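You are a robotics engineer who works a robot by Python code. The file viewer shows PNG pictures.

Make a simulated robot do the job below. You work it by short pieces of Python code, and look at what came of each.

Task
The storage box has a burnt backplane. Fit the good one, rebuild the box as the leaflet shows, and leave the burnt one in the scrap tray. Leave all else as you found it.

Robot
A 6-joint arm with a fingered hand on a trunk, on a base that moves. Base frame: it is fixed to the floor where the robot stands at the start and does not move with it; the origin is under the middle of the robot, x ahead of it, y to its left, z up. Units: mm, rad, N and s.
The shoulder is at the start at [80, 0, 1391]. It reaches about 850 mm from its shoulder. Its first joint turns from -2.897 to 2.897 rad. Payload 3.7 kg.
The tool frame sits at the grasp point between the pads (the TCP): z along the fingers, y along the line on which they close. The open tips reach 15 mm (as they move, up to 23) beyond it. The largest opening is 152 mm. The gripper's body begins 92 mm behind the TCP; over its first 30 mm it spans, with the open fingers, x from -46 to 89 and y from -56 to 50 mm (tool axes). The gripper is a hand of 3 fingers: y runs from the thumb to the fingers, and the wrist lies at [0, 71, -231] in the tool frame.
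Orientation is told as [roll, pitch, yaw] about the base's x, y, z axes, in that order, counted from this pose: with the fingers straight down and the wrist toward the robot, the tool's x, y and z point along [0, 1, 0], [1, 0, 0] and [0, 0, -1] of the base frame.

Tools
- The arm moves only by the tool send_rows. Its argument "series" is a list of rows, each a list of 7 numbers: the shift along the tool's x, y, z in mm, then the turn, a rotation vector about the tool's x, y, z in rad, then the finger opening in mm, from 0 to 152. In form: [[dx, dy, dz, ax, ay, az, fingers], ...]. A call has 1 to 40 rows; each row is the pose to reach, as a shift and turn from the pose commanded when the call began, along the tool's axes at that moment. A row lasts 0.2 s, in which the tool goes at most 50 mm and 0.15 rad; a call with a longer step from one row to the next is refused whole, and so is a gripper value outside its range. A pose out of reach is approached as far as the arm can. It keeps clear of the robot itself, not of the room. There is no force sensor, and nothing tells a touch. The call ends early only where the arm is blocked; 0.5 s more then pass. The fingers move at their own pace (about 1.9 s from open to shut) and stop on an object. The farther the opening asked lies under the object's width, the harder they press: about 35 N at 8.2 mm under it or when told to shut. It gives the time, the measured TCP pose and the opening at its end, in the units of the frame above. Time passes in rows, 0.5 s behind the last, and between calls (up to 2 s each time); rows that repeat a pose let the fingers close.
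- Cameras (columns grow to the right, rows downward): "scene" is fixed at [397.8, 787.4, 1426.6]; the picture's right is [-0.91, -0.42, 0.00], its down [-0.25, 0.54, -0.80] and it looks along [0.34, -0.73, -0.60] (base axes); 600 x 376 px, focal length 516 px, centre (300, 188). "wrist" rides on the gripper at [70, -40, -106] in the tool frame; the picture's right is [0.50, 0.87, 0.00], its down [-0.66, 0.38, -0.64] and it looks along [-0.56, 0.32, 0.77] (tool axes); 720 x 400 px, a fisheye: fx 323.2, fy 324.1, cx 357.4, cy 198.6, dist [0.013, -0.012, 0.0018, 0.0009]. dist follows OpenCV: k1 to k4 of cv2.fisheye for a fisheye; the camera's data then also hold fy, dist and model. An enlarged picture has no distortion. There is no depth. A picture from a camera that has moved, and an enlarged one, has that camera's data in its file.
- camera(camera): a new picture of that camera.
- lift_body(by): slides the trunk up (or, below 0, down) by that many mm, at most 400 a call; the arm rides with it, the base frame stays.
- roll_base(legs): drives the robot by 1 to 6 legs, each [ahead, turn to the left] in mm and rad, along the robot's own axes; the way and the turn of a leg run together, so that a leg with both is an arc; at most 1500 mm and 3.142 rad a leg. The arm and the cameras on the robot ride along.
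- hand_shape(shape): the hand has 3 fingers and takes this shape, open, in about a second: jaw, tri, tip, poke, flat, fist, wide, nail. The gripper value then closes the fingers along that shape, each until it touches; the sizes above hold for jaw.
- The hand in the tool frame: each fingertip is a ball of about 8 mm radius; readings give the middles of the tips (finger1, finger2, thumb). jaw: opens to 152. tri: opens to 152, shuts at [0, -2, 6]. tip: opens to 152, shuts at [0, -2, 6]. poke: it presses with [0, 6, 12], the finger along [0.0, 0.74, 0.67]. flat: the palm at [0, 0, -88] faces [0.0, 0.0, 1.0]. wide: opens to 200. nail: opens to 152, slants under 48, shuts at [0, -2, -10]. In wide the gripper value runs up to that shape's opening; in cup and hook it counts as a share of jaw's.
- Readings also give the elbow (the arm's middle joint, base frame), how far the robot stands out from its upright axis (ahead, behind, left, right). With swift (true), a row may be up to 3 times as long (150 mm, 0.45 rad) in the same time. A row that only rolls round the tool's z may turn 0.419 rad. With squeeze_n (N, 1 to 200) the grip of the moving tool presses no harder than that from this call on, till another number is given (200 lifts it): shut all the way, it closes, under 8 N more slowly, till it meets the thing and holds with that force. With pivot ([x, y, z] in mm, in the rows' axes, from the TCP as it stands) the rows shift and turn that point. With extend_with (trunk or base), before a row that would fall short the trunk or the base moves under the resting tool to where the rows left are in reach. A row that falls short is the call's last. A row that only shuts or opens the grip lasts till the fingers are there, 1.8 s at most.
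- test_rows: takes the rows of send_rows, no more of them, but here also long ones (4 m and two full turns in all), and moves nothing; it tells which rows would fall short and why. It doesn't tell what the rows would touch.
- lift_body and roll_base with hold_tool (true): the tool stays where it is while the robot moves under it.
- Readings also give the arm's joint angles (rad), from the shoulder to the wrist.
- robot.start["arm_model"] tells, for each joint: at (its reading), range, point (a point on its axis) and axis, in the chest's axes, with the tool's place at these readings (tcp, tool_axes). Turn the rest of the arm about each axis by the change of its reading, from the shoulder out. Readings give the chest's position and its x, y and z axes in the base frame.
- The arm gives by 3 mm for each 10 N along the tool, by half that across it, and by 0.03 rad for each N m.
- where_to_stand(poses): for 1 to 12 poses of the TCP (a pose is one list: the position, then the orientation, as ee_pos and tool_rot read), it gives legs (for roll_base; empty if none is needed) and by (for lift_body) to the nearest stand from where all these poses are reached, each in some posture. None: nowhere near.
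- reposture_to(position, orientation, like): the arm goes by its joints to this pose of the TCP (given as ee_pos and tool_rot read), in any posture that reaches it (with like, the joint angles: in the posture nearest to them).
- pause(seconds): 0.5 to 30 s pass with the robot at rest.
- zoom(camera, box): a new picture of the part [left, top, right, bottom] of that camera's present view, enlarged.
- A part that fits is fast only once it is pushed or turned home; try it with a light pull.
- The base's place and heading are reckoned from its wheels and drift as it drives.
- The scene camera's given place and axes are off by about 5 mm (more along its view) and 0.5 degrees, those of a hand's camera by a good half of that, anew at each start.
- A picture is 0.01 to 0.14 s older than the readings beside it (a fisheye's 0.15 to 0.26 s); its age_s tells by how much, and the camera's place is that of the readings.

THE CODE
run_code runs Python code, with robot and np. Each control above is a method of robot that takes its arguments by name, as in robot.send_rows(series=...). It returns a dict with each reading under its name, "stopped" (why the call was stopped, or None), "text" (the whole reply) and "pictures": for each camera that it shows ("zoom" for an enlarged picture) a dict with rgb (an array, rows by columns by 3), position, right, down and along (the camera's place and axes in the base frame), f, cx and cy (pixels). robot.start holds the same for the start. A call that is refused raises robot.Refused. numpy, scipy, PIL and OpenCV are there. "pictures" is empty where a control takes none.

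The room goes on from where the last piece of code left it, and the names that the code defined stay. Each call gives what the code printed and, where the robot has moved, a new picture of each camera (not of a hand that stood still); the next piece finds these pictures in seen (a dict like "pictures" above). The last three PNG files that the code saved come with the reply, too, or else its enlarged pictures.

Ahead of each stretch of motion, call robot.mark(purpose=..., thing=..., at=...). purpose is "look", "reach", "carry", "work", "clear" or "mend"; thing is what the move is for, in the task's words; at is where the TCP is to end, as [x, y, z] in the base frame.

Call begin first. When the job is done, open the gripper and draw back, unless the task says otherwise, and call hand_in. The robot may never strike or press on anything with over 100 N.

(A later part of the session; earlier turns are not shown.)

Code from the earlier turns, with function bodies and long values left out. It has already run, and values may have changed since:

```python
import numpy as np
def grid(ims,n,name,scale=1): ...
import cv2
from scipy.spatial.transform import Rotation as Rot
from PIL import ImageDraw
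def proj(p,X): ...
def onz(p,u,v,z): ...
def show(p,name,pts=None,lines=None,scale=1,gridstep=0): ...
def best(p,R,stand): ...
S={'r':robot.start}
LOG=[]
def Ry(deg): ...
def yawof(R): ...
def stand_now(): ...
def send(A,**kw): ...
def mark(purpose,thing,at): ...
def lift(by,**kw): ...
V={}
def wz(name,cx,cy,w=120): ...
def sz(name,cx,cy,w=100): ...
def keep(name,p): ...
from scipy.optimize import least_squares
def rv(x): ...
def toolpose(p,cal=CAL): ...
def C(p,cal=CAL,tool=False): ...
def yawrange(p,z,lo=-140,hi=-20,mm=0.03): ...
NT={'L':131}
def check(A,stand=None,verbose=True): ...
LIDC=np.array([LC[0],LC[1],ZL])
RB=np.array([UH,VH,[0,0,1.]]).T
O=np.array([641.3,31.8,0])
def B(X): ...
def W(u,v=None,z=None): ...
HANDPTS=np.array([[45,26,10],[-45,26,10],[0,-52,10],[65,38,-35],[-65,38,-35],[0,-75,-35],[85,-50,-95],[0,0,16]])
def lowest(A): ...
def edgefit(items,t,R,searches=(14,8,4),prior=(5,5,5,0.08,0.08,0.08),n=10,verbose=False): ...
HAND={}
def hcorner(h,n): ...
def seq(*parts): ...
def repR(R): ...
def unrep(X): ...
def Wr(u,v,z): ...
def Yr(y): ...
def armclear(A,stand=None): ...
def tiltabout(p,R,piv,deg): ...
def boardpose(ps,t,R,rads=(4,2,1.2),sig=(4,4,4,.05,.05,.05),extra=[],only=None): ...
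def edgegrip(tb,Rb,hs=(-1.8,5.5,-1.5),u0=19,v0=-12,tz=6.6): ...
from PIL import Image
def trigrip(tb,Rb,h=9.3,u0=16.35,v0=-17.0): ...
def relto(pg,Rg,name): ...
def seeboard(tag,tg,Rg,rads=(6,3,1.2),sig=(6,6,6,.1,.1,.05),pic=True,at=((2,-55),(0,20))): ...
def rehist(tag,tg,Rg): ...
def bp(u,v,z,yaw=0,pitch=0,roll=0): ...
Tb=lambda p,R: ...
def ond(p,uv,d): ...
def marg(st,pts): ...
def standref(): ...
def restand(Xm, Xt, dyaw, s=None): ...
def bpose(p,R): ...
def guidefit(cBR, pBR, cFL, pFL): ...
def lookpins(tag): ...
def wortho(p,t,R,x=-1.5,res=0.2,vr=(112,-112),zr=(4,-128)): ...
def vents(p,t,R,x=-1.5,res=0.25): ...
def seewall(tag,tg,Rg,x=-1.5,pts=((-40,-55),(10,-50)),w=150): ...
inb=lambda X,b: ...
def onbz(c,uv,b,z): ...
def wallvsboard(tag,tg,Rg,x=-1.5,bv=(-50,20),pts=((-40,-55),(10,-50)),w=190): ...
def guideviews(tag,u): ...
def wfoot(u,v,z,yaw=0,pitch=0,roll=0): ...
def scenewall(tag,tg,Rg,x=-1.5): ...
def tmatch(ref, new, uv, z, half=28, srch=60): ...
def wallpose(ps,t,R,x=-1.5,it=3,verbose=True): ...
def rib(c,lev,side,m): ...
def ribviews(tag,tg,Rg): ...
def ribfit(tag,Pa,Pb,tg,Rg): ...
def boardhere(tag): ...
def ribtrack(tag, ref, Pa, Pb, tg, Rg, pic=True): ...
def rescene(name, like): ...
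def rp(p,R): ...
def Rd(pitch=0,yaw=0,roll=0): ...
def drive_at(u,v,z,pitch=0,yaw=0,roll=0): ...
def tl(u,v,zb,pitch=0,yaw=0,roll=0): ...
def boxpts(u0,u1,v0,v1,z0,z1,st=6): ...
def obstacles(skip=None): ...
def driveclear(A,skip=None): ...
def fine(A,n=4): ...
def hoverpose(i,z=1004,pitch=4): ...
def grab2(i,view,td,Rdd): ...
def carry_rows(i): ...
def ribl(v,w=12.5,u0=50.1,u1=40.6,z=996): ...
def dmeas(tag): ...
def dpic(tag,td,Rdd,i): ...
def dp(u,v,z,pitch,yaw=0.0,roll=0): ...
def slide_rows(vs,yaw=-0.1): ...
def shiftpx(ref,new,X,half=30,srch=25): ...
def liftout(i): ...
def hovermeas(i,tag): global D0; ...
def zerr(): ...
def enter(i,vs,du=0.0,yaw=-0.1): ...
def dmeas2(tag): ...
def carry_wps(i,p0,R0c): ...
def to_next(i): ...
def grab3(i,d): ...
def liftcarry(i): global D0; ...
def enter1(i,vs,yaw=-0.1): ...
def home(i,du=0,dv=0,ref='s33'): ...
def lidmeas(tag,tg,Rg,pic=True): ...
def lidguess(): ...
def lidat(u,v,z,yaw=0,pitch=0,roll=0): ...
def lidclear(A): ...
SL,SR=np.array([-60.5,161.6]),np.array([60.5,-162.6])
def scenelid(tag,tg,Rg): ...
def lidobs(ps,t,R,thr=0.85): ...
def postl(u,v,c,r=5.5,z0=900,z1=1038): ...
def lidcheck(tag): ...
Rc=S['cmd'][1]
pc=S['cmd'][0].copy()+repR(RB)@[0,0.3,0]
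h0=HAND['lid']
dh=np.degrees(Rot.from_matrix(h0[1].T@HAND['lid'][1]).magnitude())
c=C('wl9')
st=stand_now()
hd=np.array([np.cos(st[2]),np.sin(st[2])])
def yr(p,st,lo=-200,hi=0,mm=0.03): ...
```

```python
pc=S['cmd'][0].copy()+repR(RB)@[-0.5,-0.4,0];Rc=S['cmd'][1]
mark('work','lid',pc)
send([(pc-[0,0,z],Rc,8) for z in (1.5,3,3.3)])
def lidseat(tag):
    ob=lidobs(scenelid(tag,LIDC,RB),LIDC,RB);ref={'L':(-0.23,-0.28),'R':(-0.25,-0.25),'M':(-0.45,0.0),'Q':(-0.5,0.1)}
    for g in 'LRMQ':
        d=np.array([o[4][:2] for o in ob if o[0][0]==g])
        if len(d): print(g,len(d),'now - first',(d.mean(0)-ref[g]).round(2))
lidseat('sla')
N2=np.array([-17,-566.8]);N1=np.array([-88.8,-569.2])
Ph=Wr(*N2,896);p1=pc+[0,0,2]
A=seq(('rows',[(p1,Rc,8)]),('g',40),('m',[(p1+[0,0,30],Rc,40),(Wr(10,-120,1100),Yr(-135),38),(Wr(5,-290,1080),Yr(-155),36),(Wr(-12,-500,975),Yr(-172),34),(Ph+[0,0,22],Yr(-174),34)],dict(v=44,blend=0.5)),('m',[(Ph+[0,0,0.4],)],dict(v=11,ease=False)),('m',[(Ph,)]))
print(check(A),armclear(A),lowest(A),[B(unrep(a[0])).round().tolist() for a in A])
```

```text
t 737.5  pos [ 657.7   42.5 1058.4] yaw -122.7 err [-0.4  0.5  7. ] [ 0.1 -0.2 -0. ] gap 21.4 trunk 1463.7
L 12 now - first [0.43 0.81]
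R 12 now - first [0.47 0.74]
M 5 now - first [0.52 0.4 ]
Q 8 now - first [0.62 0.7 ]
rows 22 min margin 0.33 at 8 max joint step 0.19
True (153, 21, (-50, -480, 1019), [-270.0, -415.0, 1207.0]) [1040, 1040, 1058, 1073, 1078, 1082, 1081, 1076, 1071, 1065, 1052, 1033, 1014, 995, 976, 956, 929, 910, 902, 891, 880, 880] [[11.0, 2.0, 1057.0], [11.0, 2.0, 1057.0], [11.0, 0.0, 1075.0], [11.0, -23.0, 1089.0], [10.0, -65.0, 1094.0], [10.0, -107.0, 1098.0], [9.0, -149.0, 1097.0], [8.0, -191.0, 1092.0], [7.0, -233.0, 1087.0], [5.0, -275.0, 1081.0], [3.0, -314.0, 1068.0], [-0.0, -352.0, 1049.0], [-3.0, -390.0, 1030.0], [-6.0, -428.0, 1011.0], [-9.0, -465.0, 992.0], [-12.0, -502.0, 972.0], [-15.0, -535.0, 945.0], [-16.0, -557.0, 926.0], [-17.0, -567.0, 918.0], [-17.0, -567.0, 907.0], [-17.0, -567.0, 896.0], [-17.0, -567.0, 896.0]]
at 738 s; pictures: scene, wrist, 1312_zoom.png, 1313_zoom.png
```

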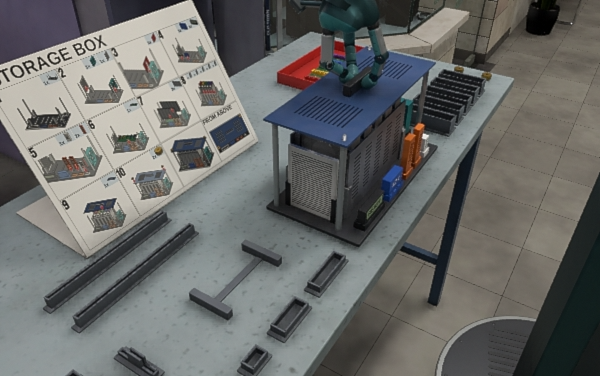

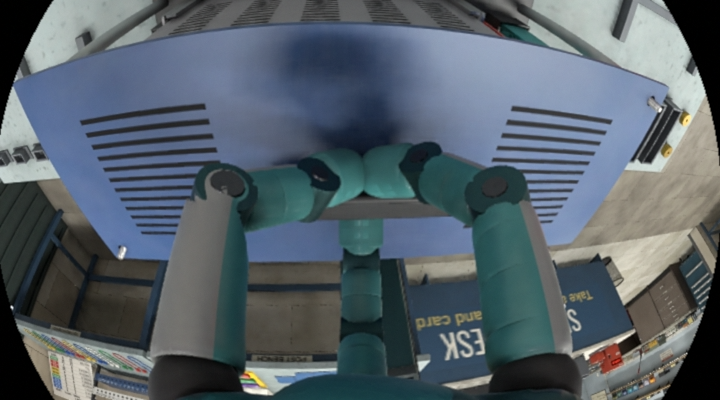

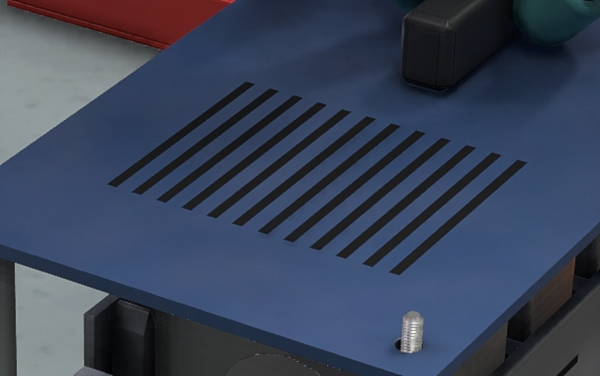

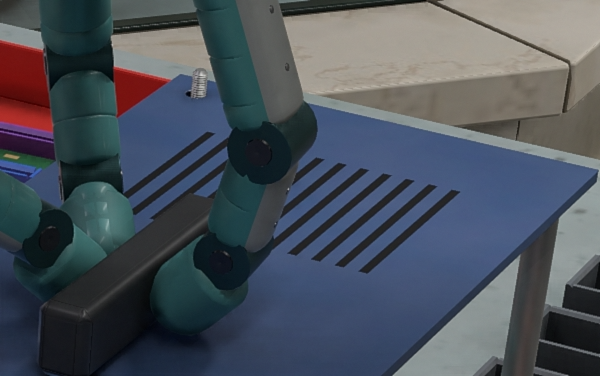

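```python
p1=np.r_[pc[:2],1056.5]
A=seq(('rows',[(p1,Rc,8),(p1+[0,0,0.5],Rc,24),(p1+[0,0,1.5],Rc,38),(p1+[0,0,5],Rc,40)]),('m',[(p1+[0,0,32],Rc,40),(Wr(10,-120,1100),Yr(-135),38),(Wr(5,-290,1080),Yr(-155),36),(Wr(-12,-500,975),Yr(-172),34),(Ph+[0,0,22],Yr(-174),34)],dict(v=44,blend=0.5)),('m',[(Ph+[0,0,0.4],)],dict(v=11,ease=False)),('m',[(Ph,)]))
assert check(A)
mark('clear','lid',p1+[0,0,32]);send(A[:6])
mark('reach','nut',Wr(*N2,876));send(A[6:])
lidseat('slb')
wz('wn2',362,165,120);c=C('wn2')
def ring(X,r): return [X+[r*np.cos(a),r*np.sin(a),0] for a in np.linspace(0,2*np.pi,37)]
show(c,'a.png',lines=[ring(W(*N2,874.6),12),ring(W(*N2,874.6),2.6)],scale=1.3)
```

```text
rows 24 min margin 0.33 at 9 max joint step 0.19
t 739.8  pos [ 653.2   12.7 1093.6] yaw -125.3 err [-2.  -1.9  2.5] [ 0.1 -0.1  0.1] gap 40.1 trunk 1464.4
t 743.9  pos [ 573.2 -522.6  897.4] yaw -173.0 err [-1.9 -1.6  1.4] [-0.1  0.1  0.3] gap 33.7 trunk 1464.6
L 12 now - first [ 0.11 -0.22]
R 12 now - first [ 0.2  -0.29]
M 8 now - first [ 0.41 -0.44]
Q 12 now - first [ 0.53 -0.3 ]
at 744 s; pictures: scene, wrist, a.png
```

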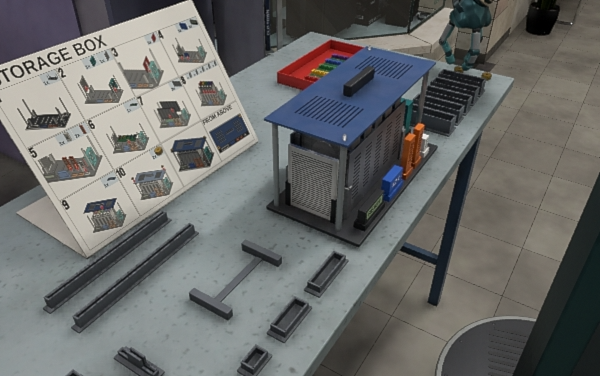

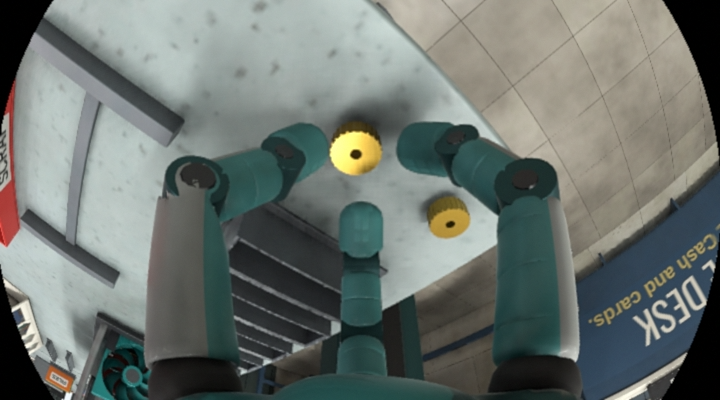

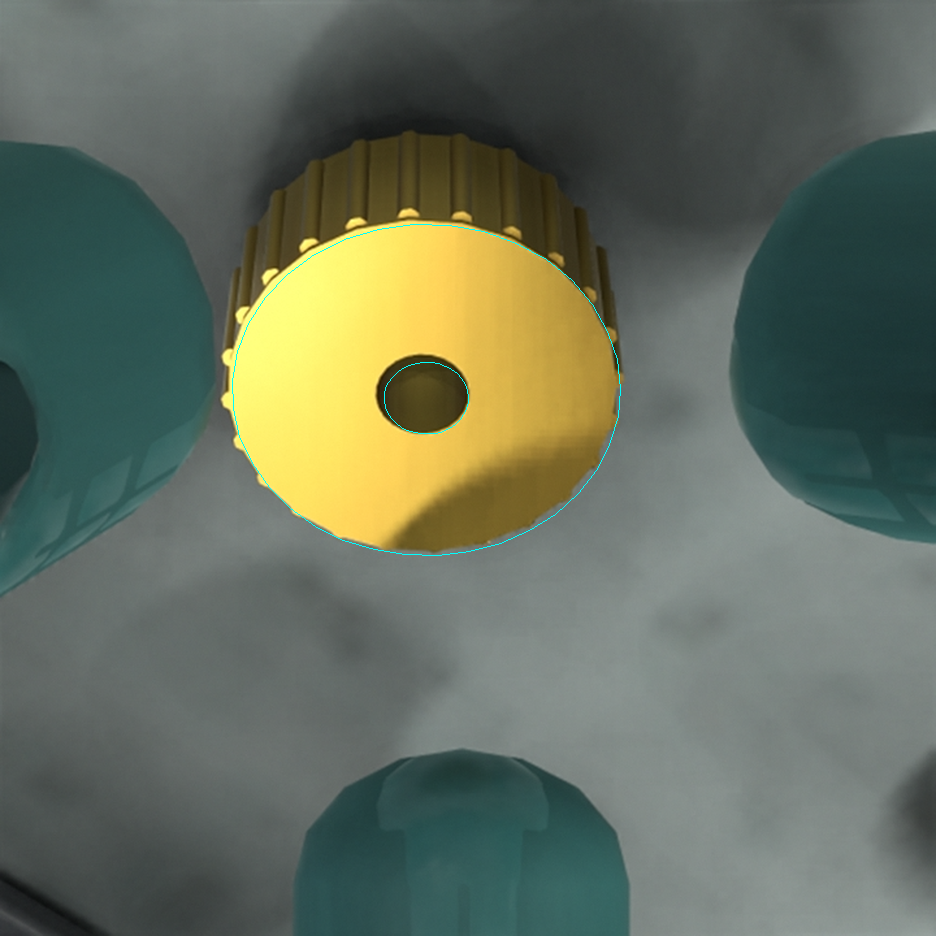

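```python
Xn=onz(c,423/1.3,394/1.3,874.6);tp,Rp=toolpose(V['wn2']);print(B(Xn),B(tp))
pc=S['cmd'][0]+repR(np.eye(3))@(np.r_[Xn[:2],876.6]-tp);Rc=S['cmd'][1]
A=seq(('m',[(pc+[0,0,6],)],dict(v=9,ease=False)),('m',[(pc,)],dict(v=4,ease=False)),('g',10),('g',10));assert check(A)
send(A,squeeze_n=20)
def circfit(p,X,R,r,search=8,n=36,arc=None,pol=0,prior=(3,3,1.0,0.05,0.05)):
    pass
def nutfit(p,t,R,searches=(25,10,4),prior=(3,3,3,0.03,0.03,0.001),verbose=False):
    def poly(r,n,pol): 
        a=np.linspace(0,2*np.pi,n+1);return [((r*np.cos(x),r*np.sin(x),0),(r*np.cos(y),r*np.sin(y),0)) for x,y in zip(a,a[1:])]
    return edgefit([(p,poly(2.87,24,0)+poly(11.97,48,0))],t,R,searches=searches,prior=prior,n=1,verbose=verbose)
wz('wn2g',362,185,120);ct=C('wn2g',tool=True)
show(ct,'a.png',lines=[ring(np.array([0,0,2.]),12),ring(np.array([0,0,2.]),2.85)],scale=1.3);print(S['r']['fingertips'])
```

```text
[ -16.62 -566.91  874.6 ] [ -18.88 -568.13  897.17]
rows 6 min margin 0.51 at 3 max joint step 0.08
t 746.0  pos [ 578.  -521.2  877.9] yaw -173.0 err [ 0.6 -1.2  2.5] [-0.1  0.1  0.2] gap 21.3 trunk 1464.6
[[16.8, 9.3, 5.1], [-15.0, 8.9, 5.3], [-0.5, -16.2, 5.4]]
at 746 s; pictures: scene, wrist, a.png
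```

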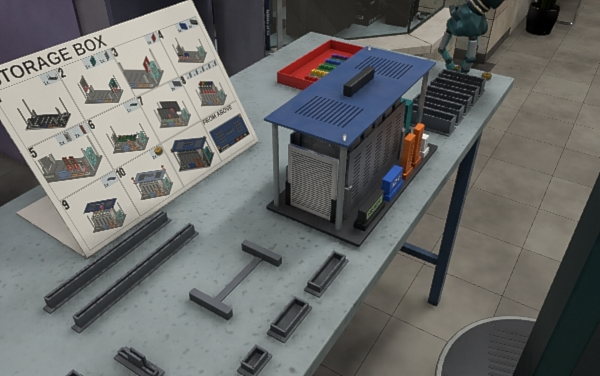

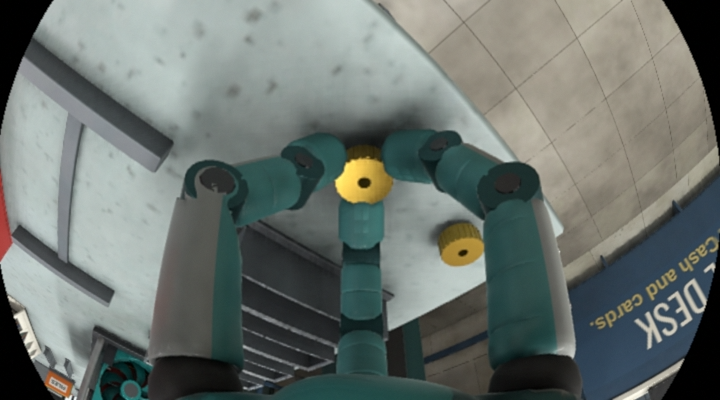

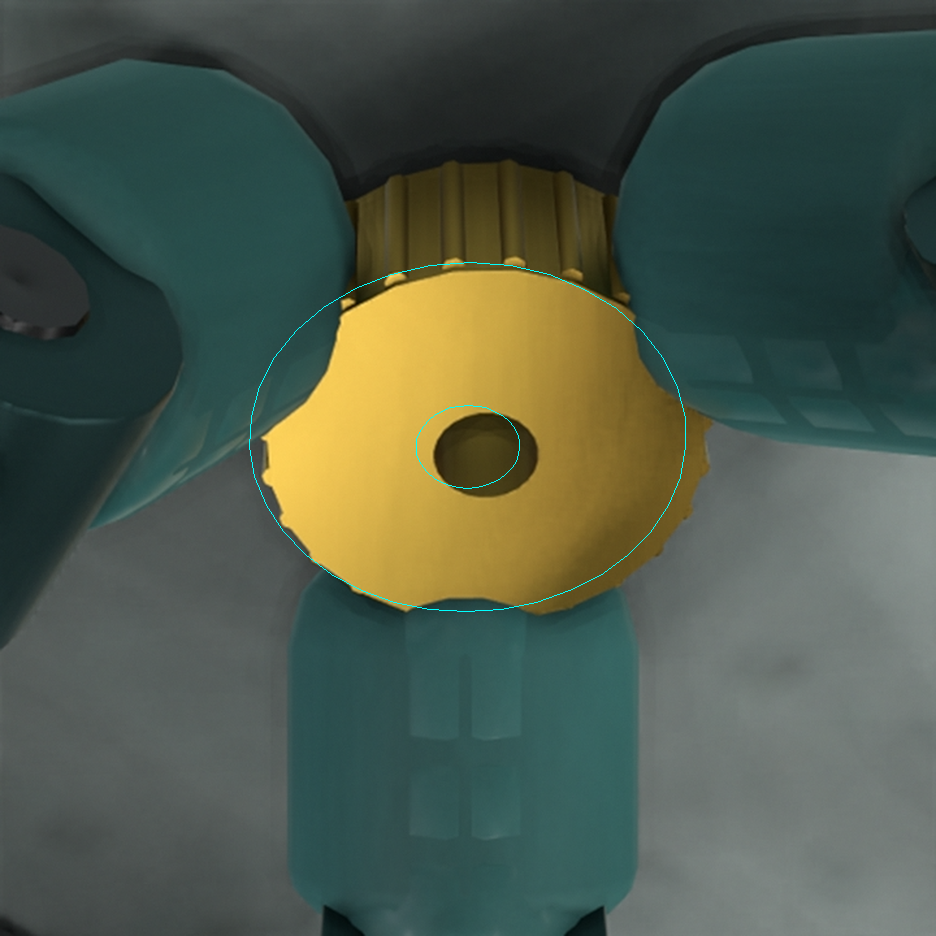

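```python
p0=S['cmd'][0].copy();YR0=-76
Ph=Wr(*SR,1074)
A=seq(('m',[(p0+[0,0,8],)],dict(v=8)),('m',[(p0+[0,0,40],Yr(-172)),(Wr(5,-480,985),Yr(-152)),(Wr(42,-310,1080),Yr(-112)),(Wr(60,-190,1090),Yr(-84)),(Ph+[0,0,6],Yr(YR0))],dict(v=42,w=0.14,blend=0.5)),('m',[(Ph+[0,0,0.4],)],dict(v=6,ease=False)),('m',[(Ph,)]))
assert check(A);print(armclear(A),lowest(A))
mark('carry','nut',Wr(*SR,1062));send(A)
def nutin(tag,g=None):
    wz(tag,362,170,120);ct=C(tag,tool=True);t0,R0_=g or HAND.get('nut',(np.array([0,0,2.]),np.eye(3)))
    a=np.linspace(0,2*np.pi,25);H=[((2.87*np.cos(x),2.87*np.sin(x),0),(2.87*np.cos(y),2.87*np.sin(y),0)) for x,y in zip(a,a[1:])]
    t,R,e=edgefit([(ct,H)],t0,R0_,searches=(25,10,4),prior=(3,3,0.05,0.001,0.001,0.001),n=1)
    HAND['nut']=(t,np.eye(3));print('nut in hand',t,e);return t
tn=nutin('wo1');c=C('wo1');tp,Rp=toolpose(V['wo1']);Xn=tp+Rp@tn;print('nut top',B(Xn),S['r']['fingertips'])
show(c,'a.png',lines=[ring(Xn,12),ring(Xn,2.85),ring(Xn-[0,0,14.6],12),ring(W(*SR,1050),1.5),ring(W(*SR,1048.8),2.5),ring(W(*SR,1042.3),2.5)],scale=1.3)
sz('so1',*proj(C('s113'),W(*SR,1058)),40);show(C('so1'),'b.png',lines=[ring(Xn,12),ring(Xn-[0,0,14.6],12),ring(W(*SR,1050),1.5),ring(W(*SR,1042.3),2.5)],scale=2)
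```

```text
rows 18 min margin 0.05 at 13 max joint step 0.18
(143, 0, (-50, -480, 1019), [-263.0, -421.0, 1217.0]) [867, 886, 912, 938, 963, 983, 1002, 1020, 1039, 1057, 1066, 1069, 1071, 1072, 1067, 1064, 1058, 1058]
t 749.9  pos [ 689.6 -127.1 1075.6] yaw -75.3 err [-1.9 -0.8  1.6] [-0.2 -0.  -0. ] gap 8.6 trunk 1464.6
nut in hand [ 2.33 -1.2   2.  ] (1.19, 7, 11)
nut top [  60.41 -161.47 1073.64] [[11.2, 7.0, 5.4], [-12.1, 6.9, 5.2], [-0.3, -13.0, 6.2]]
at 750 s; pictures: scene, wrist, a.png, b.png
```

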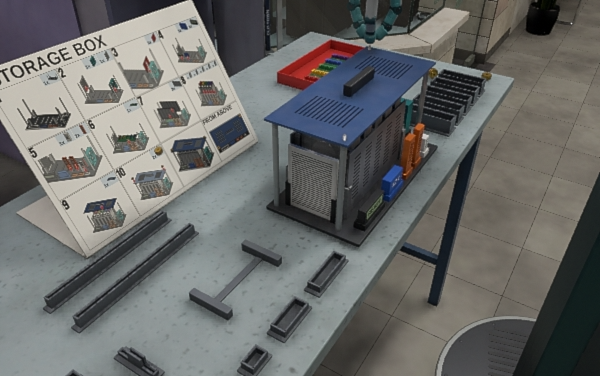

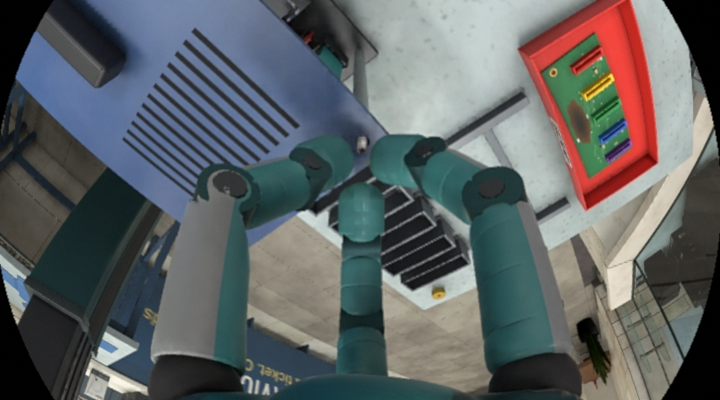

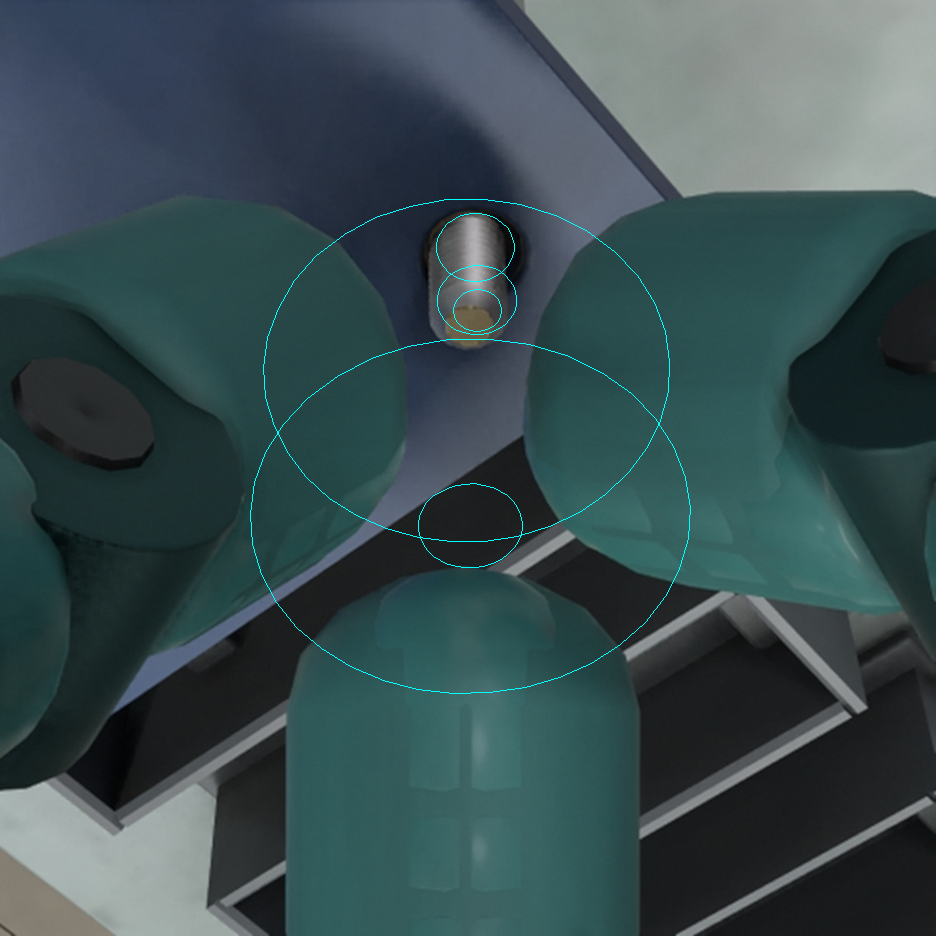

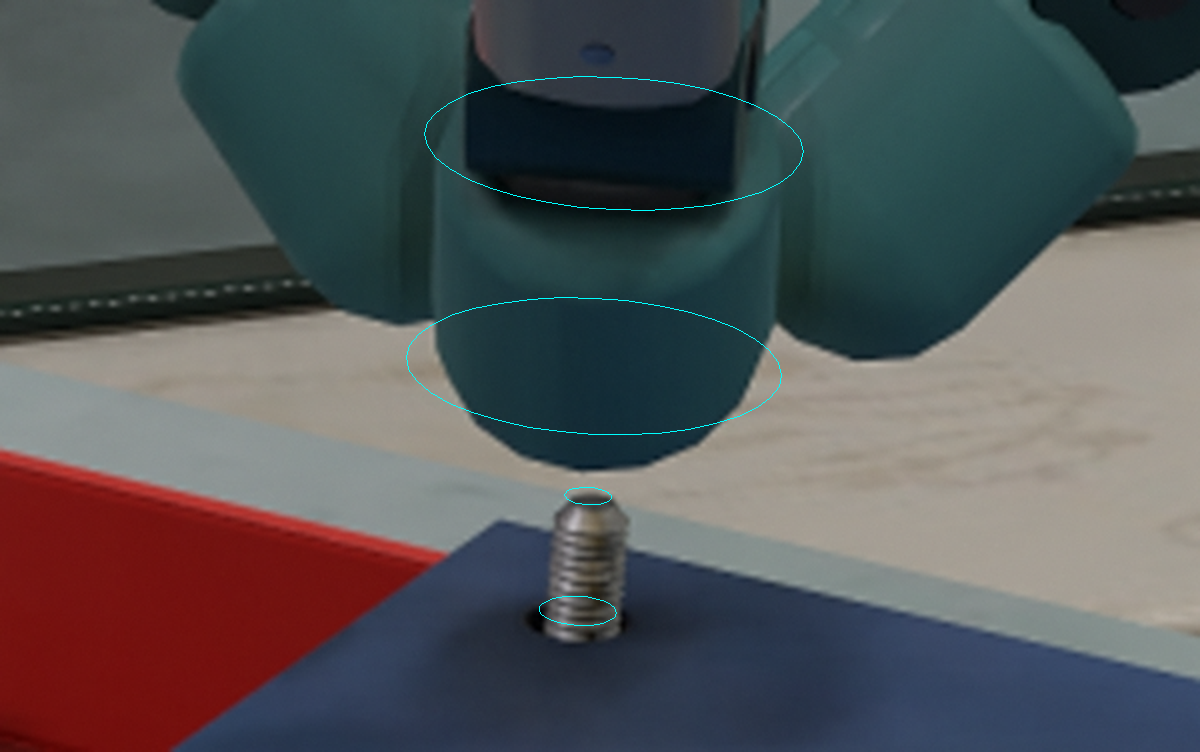

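```python
sz('sd1',445,78,100);show(V['sd1'],'a.png',scale=2.2)
keep('wd1f',robot.camera(camera='wrist')['pictures']['wrist']);wz('wd1z',410,235,150);show(V['wd1z'],'b.png',scale=1.5)
r=robot.camera(camera='scene')['pictures']['scene'];print(r.get('age_s'));show(r,'c.png',scale=2)
```

```text
0.128
at 750 s; pictures: a.png, b.png, c.png
```

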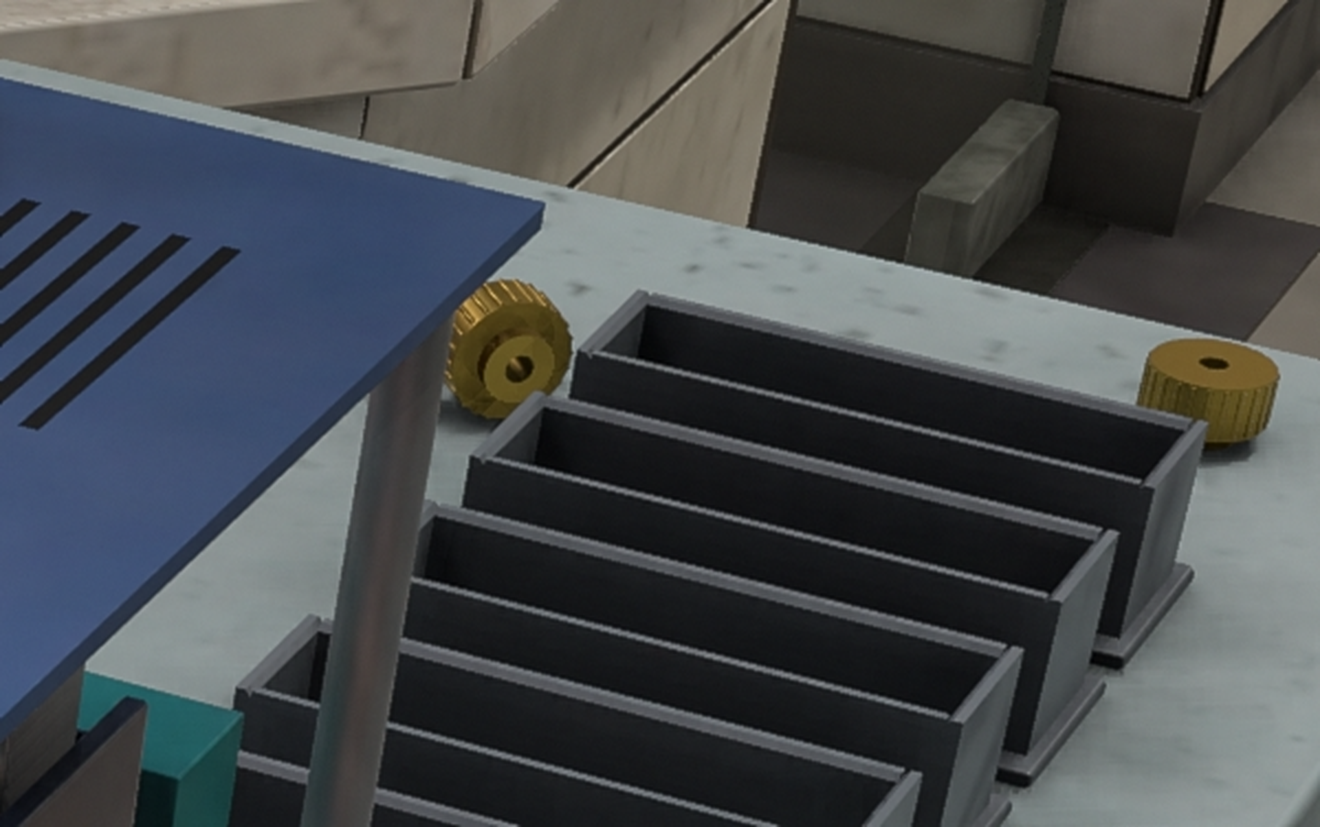

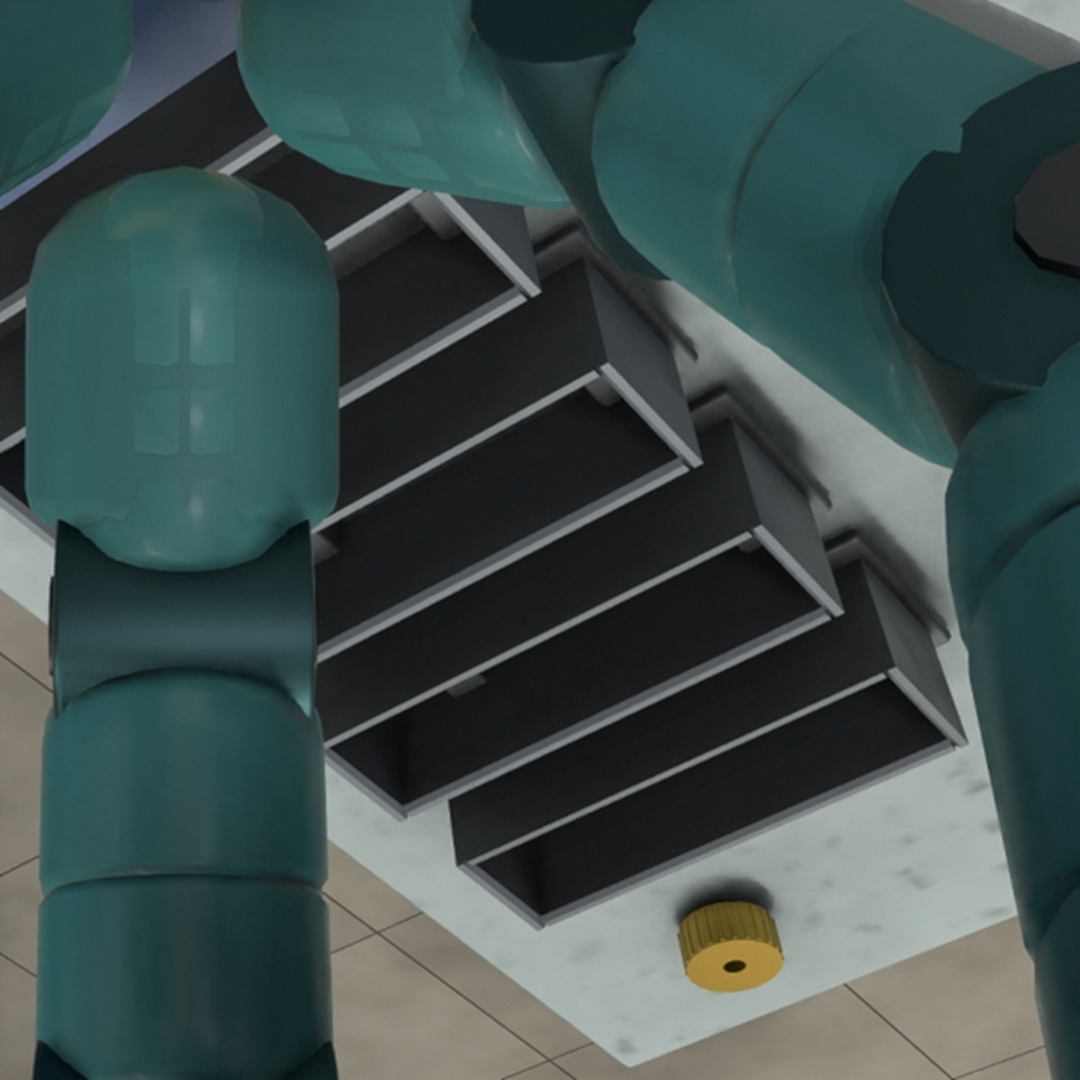

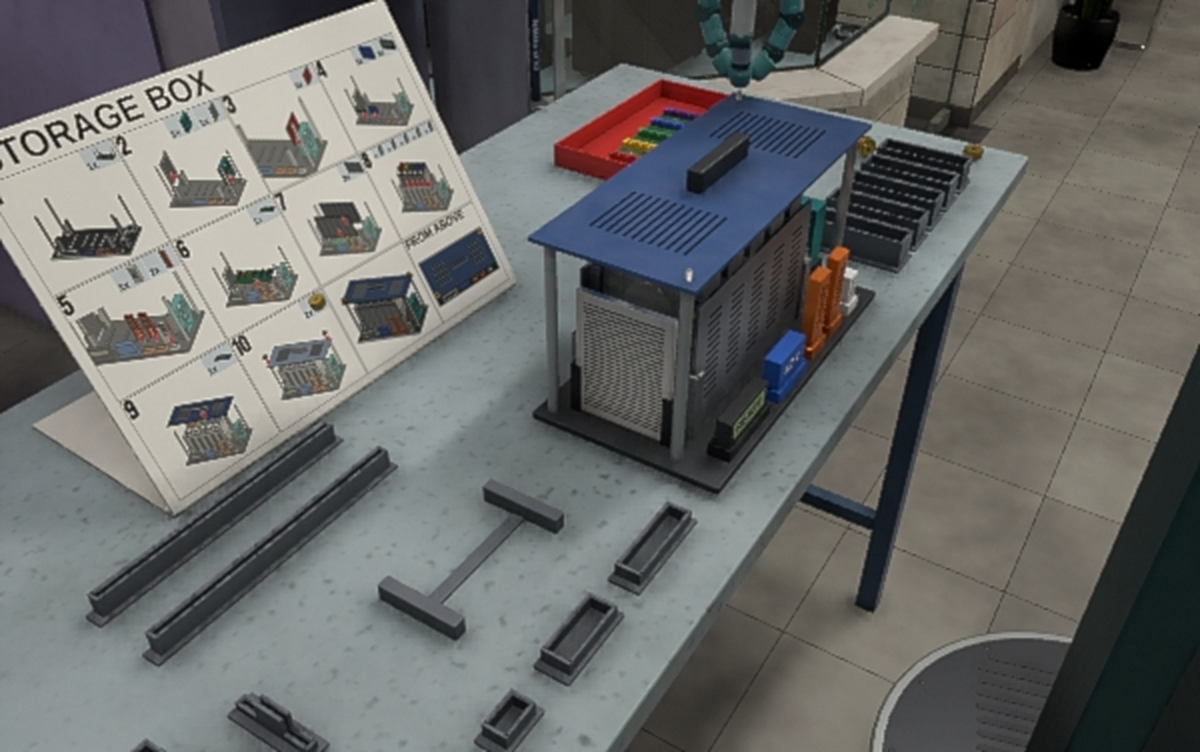

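```python
c0=C('s113')
Xc=onz(C('sd1'),508/2.2,349/2.2,872.5);print(B(Xc))
sz('sd2',*proj(c0,Xc),24);sz('sd3',*proj(c0,W(*N1,868)),24)
def circ(t,R,r,z): return [t+R@[r*np.cos(a),r*np.sin(a),z] for a in np.linspace(0,2*np.pi,49)]
def nutlines(t,R): return [circ(t,R,12.2,0),circ(t,R,12.2,-10.8),circ(t,R,6.5,-14.6),circ(t,R,2.85,-14.6),circ(t,R,6.5,-10.8)]
def sideR(az):  # collar points along azimuth az (box frame, deg)
    d=RB@[np.cos(np.radians(az)),np.sin(np.radians(az)),0];z=-d;y=np.array([0,0,1.]);return np.c_[np.cross(y,z),y,z]
Rs=sideR(120);ts=Xc+Rs@[0,0,6]
grid([show(C('sd2'),None,lines=nutlines(ts,Rs)),show(C('sd3'),None,lines=nutlines(W(*N1,874.6),RB)),V['sd2']['rgb'],V['sd3']['rgb']],2,'a.png',1.3)
print(B(c0['position']))
```

```text
[  30.16 -504.84  872.5 ]
[-343.8   729.42 1423.32]
at 750 s; pictures: a.png
```

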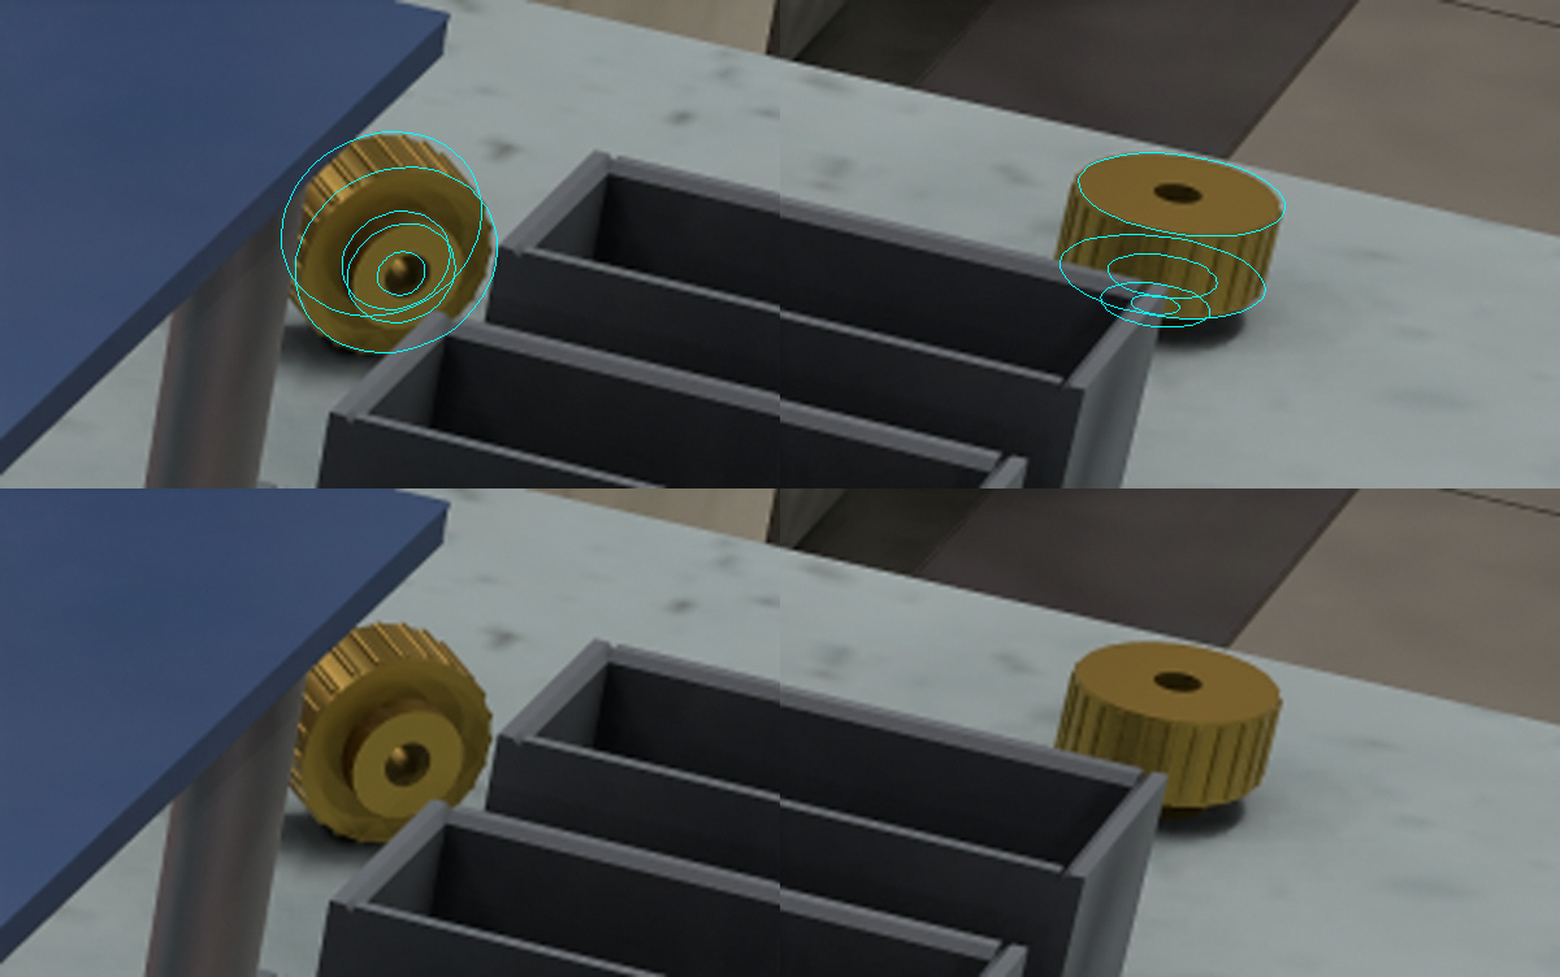

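```python
def orthoB(p,u0,u1,v0,v1,z,res=0.25,step=20,marks=[]):
    vs=np.arange(v1,v0,-res);us=np.arange(u1,u0,-res);VV,UU=np.meshgrid(vs,us)
    X=np.stack([UU.ravel(),VV.ravel(),np.full(UU.size,z)],1)@RB.T+O
    q=proj(p,X).astype(np.float32)-0.5;im=Image.fromarray(cv2.remap(p['rgb'],q[:,0].reshape(UU.shape),q[:,1].reshape(UU.shape),cv2.INTER_CUBIC));d=ImageDraw.Draw(im)
    xy=lambda u,v:((v1-v)/res,(u1-u)/res)
    for u in range(int(np.ceil(u0/step))*step,int(u1),step): d.line([xy(u,v1),xy(u,v0)],fill=(0,120,120));d.text(xy(u,v1),str(u),fill=(255,255,0))
    for v in range(int(np.ceil(v0/step))*step,int(v1),step): d.line([xy(u1,v),xy(u0,v)],fill=(0,120,120));d.text(xy(u1,v),str(v),fill=(255,255,0))
    for u,v,r in marks: x,y=xy(u,v);d.ellipse([x-r/res,y-r/res,x+r/res,y+r/res],outline=(255,0,255))
    return np.array(im)
grid([orthoB(C('w18full'),-110,140,-640,-420,860.5,0.3,marks=[(30,-505,12.5)]),orthoB(C('wd1f'),-110,140,-640,-420,860.5,0.3,marks=[(30,-505,12.5)])],2,'a.png')
st=stand_now()
for z in (1464,1420,1380,1340,1300): print(z,yawrange(Wr(30,-505,879),z,-200,-60),yawrange(Wr(30,-505,915),z,-200,-60),yawrange(Wr(0,-560,877),z,-200,-60))
```

```text
1464 [(-200, -168)] [(-200, -146)] [(-200, -176)]
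1420 [(-200, -141)] [(-200, -125)] [(-200, -149)]
1380 [(-200, -124)] [(-200, -110)] [(-200, -131)]
1340 [(-200, -108)] [(-200, -96)] [(-200, -115)]
1300 [(-200, -95)] [(-200, -104)] [(-200, -102)]
at 750 s; pictures: a.png
```

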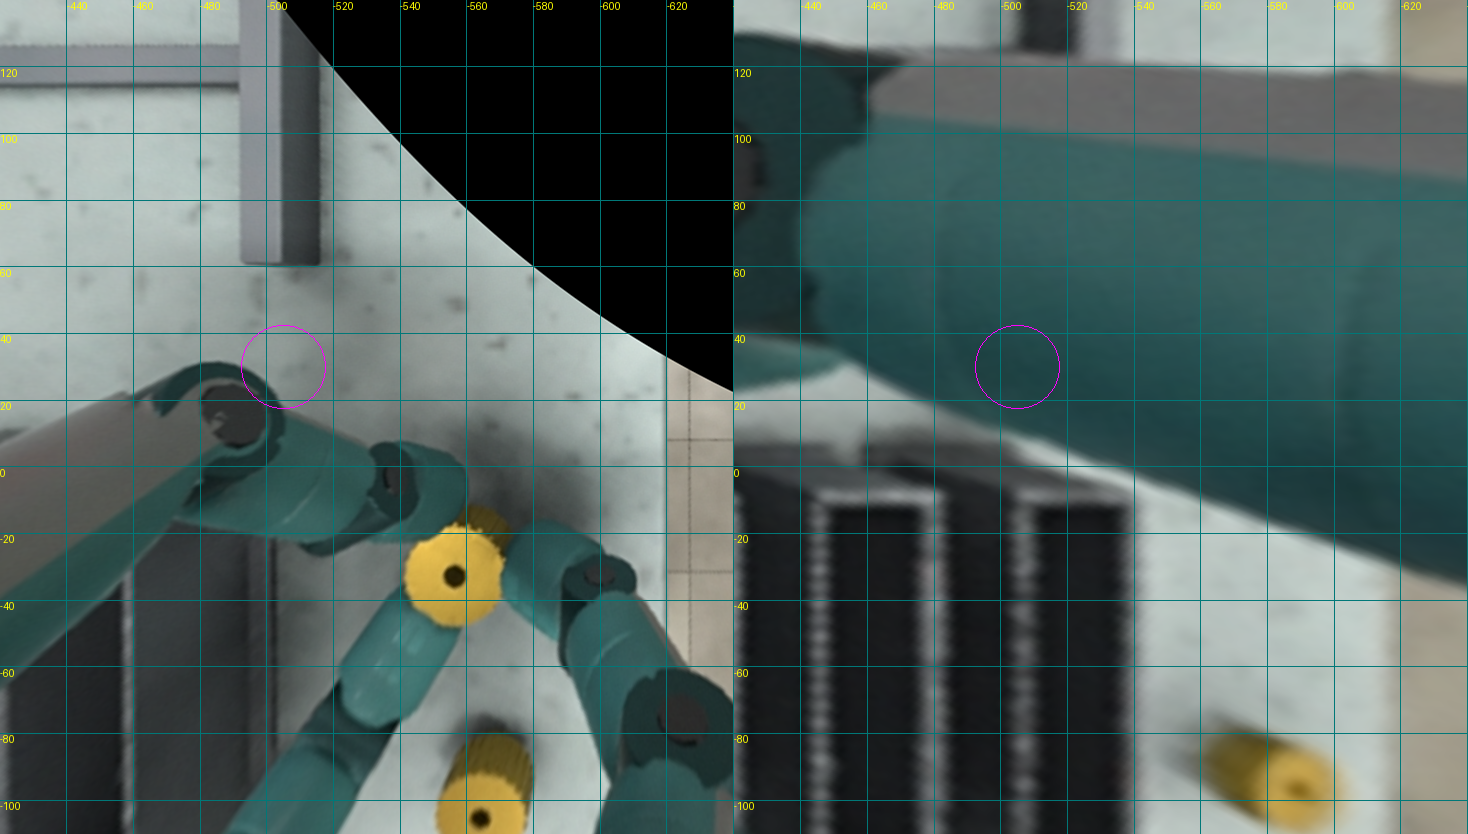

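```python
p0=S['cmd'][0].copy();Ph=Wr(30,-505,1036)
A=seq(('m',[(p0+[0,0,5]+repR(RB)@[-2,-25,0],Yr(-82),14),(Wr(45,-330,1065),Yr(-104),28),(Ph,Yr(-118),36)],dict(v=44,w=0.14,blend=0.5)))
assert check(A);mark('mend','nut',Ph-[0,0,120]);send(A);lift(-120)
wz('wd2z',362,125,150);c=C('wd2z')
show(c,'a.png',lines=nutlines(ts,sideR(128))+[[hcorner(5,n) for n in('FL','BL','BR','FR')]],scale=1.5)
```

```text
rows 11 min margin 0.05 at 2 max joint step 0.10
t 752.4  pos [ 626.3 -467.1 1037. ] yaw -117.3 err [-1.5 -3.   1. ] [ 0.2 -0.2 -0. ] gap 34.1 trunk 1464.6
t 754.5  pos [ 626.2 -466.2  917.6] yaw -117.3 err [-1.6 -2.1  1.6] [ 0.1 -0.2 -0. ] gap 34.2 trunk 1346.8
at 755 s; pictures: scene, wrist, a.png
```

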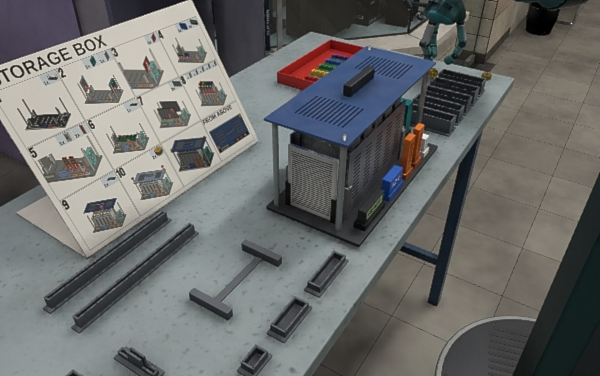

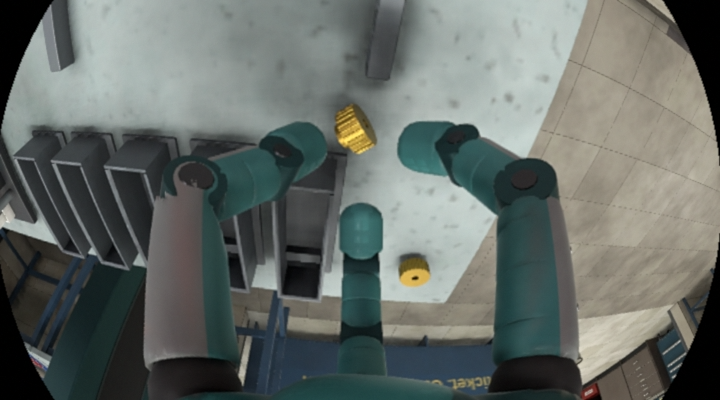

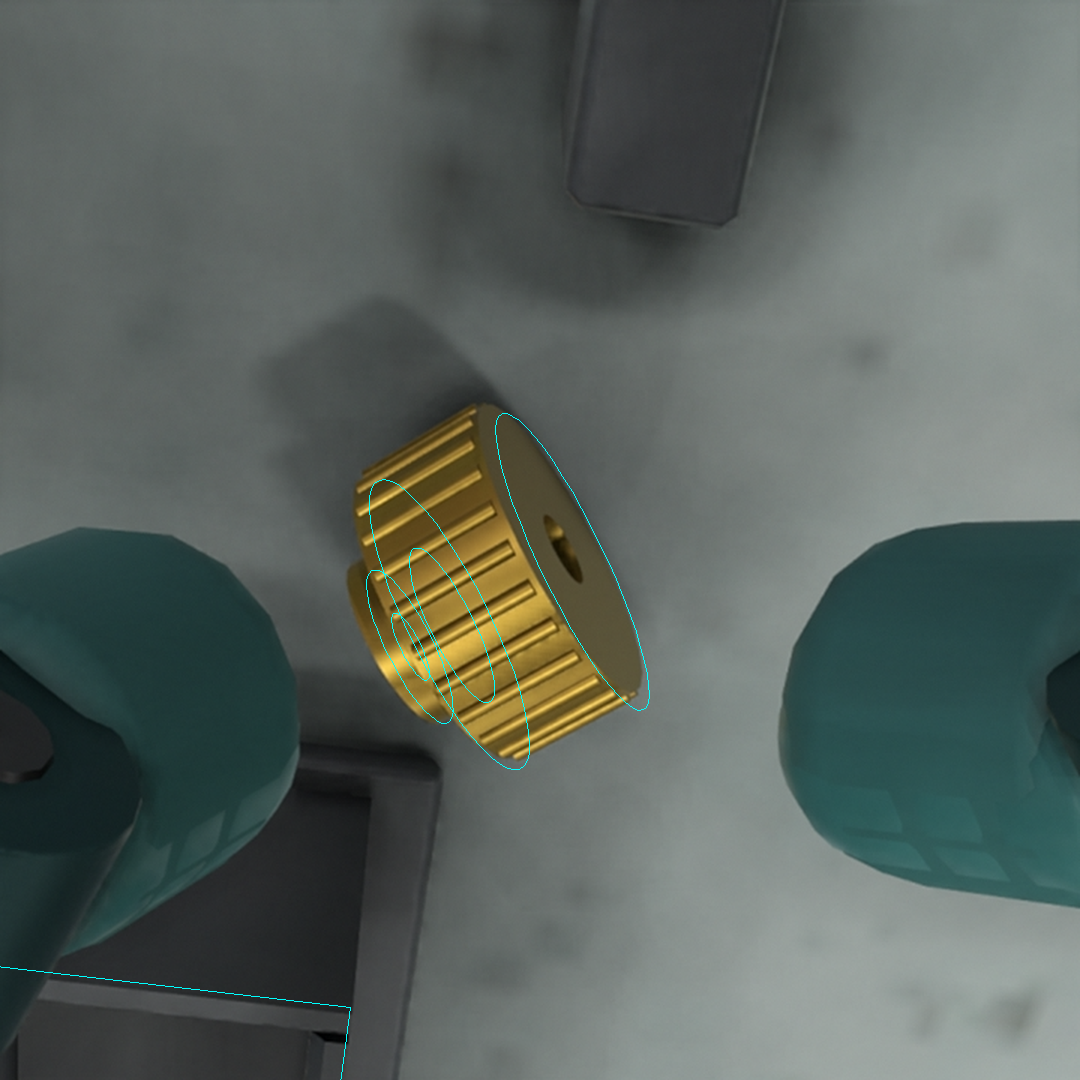

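```python
def nutside(x): 
    R=sideR(x[2]);return W(x[0],x[1],872.8),R
cw,cs=C('wd2z'),C('sd2')
def f(x):
    t,R=nutside(x);t=t+[0,0,x[4]]
    return np.r_[(proj(cw,t)-np.array([563,548])/1.5)/10,(proj(cs,t+R@[0,0,-14.8])-np.array([407,763-488.8])/1.3)/6/3,
                 [min(np.linalg.norm(proj(cw,np.array(circ(t,R,12.0,0)))-np.array(q)/1.5,axis=1))/10 for q in ((500,411),(640,690))],x[4]/0.5,x[3]]
s=least_squares(f,[33,-508,128,0,0]);print(s.x,s.fun.round(2));tsn,Rsn=nutside(s.x);tsn=tsn+[0,0,s.x[4]]
print(HANDPTS.shape);print(HANDPTS.round())
AZ=s.x[2]
def fingerpts(g):
    r=8+g/2;P=[]
    for az in (30,150,270):
        e=np.array([np.cos(np.radians(az)),np.sin(np.radians(az)),0])
        K=[(r,5.5,10),(r+10,-10,11),(r+16,-22,10),(0.5*r+42,-50,12),(50,-100,13)]
        for (r1,z1,a),(r2,z2,b) in zip(K,K[1:]):
            for s_ in np.linspace(0,1,5): P.append(np.r_[e*(r1+(r2-r1)*s_)+[0,0,z1+(z2-z1)*s_],a+(b-a)*s_])
    return np.array(P)
ct=C('wd2z',tool=True);w=C(keep('wd2f',robot.camera(camera='wrist')['pictures']['wrist']),tool=True)
show(w,'a.png',pts=fingerpts(34)[:,:3],scale=1.8)
show(cw,'b.png',lines=nutlines(tsn,Rsn))
```

```text
[  34.34 -508.79  130.89   -0.      0.  ] [-0.07  0.03  0.2  -0.05  0.13  0.14  0.01 -0.  ]
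(8, 3)
[[ 45  26  10]
 [-45  26  10]
 [  0 -52  10]
 [ 65  38 -35]
 [-65  38 -35]
 [  0 -75 -35]
 [ 85 -50 -95]
 [  0   0  16]]
at 755 s; pictures: a.png, b.png
```

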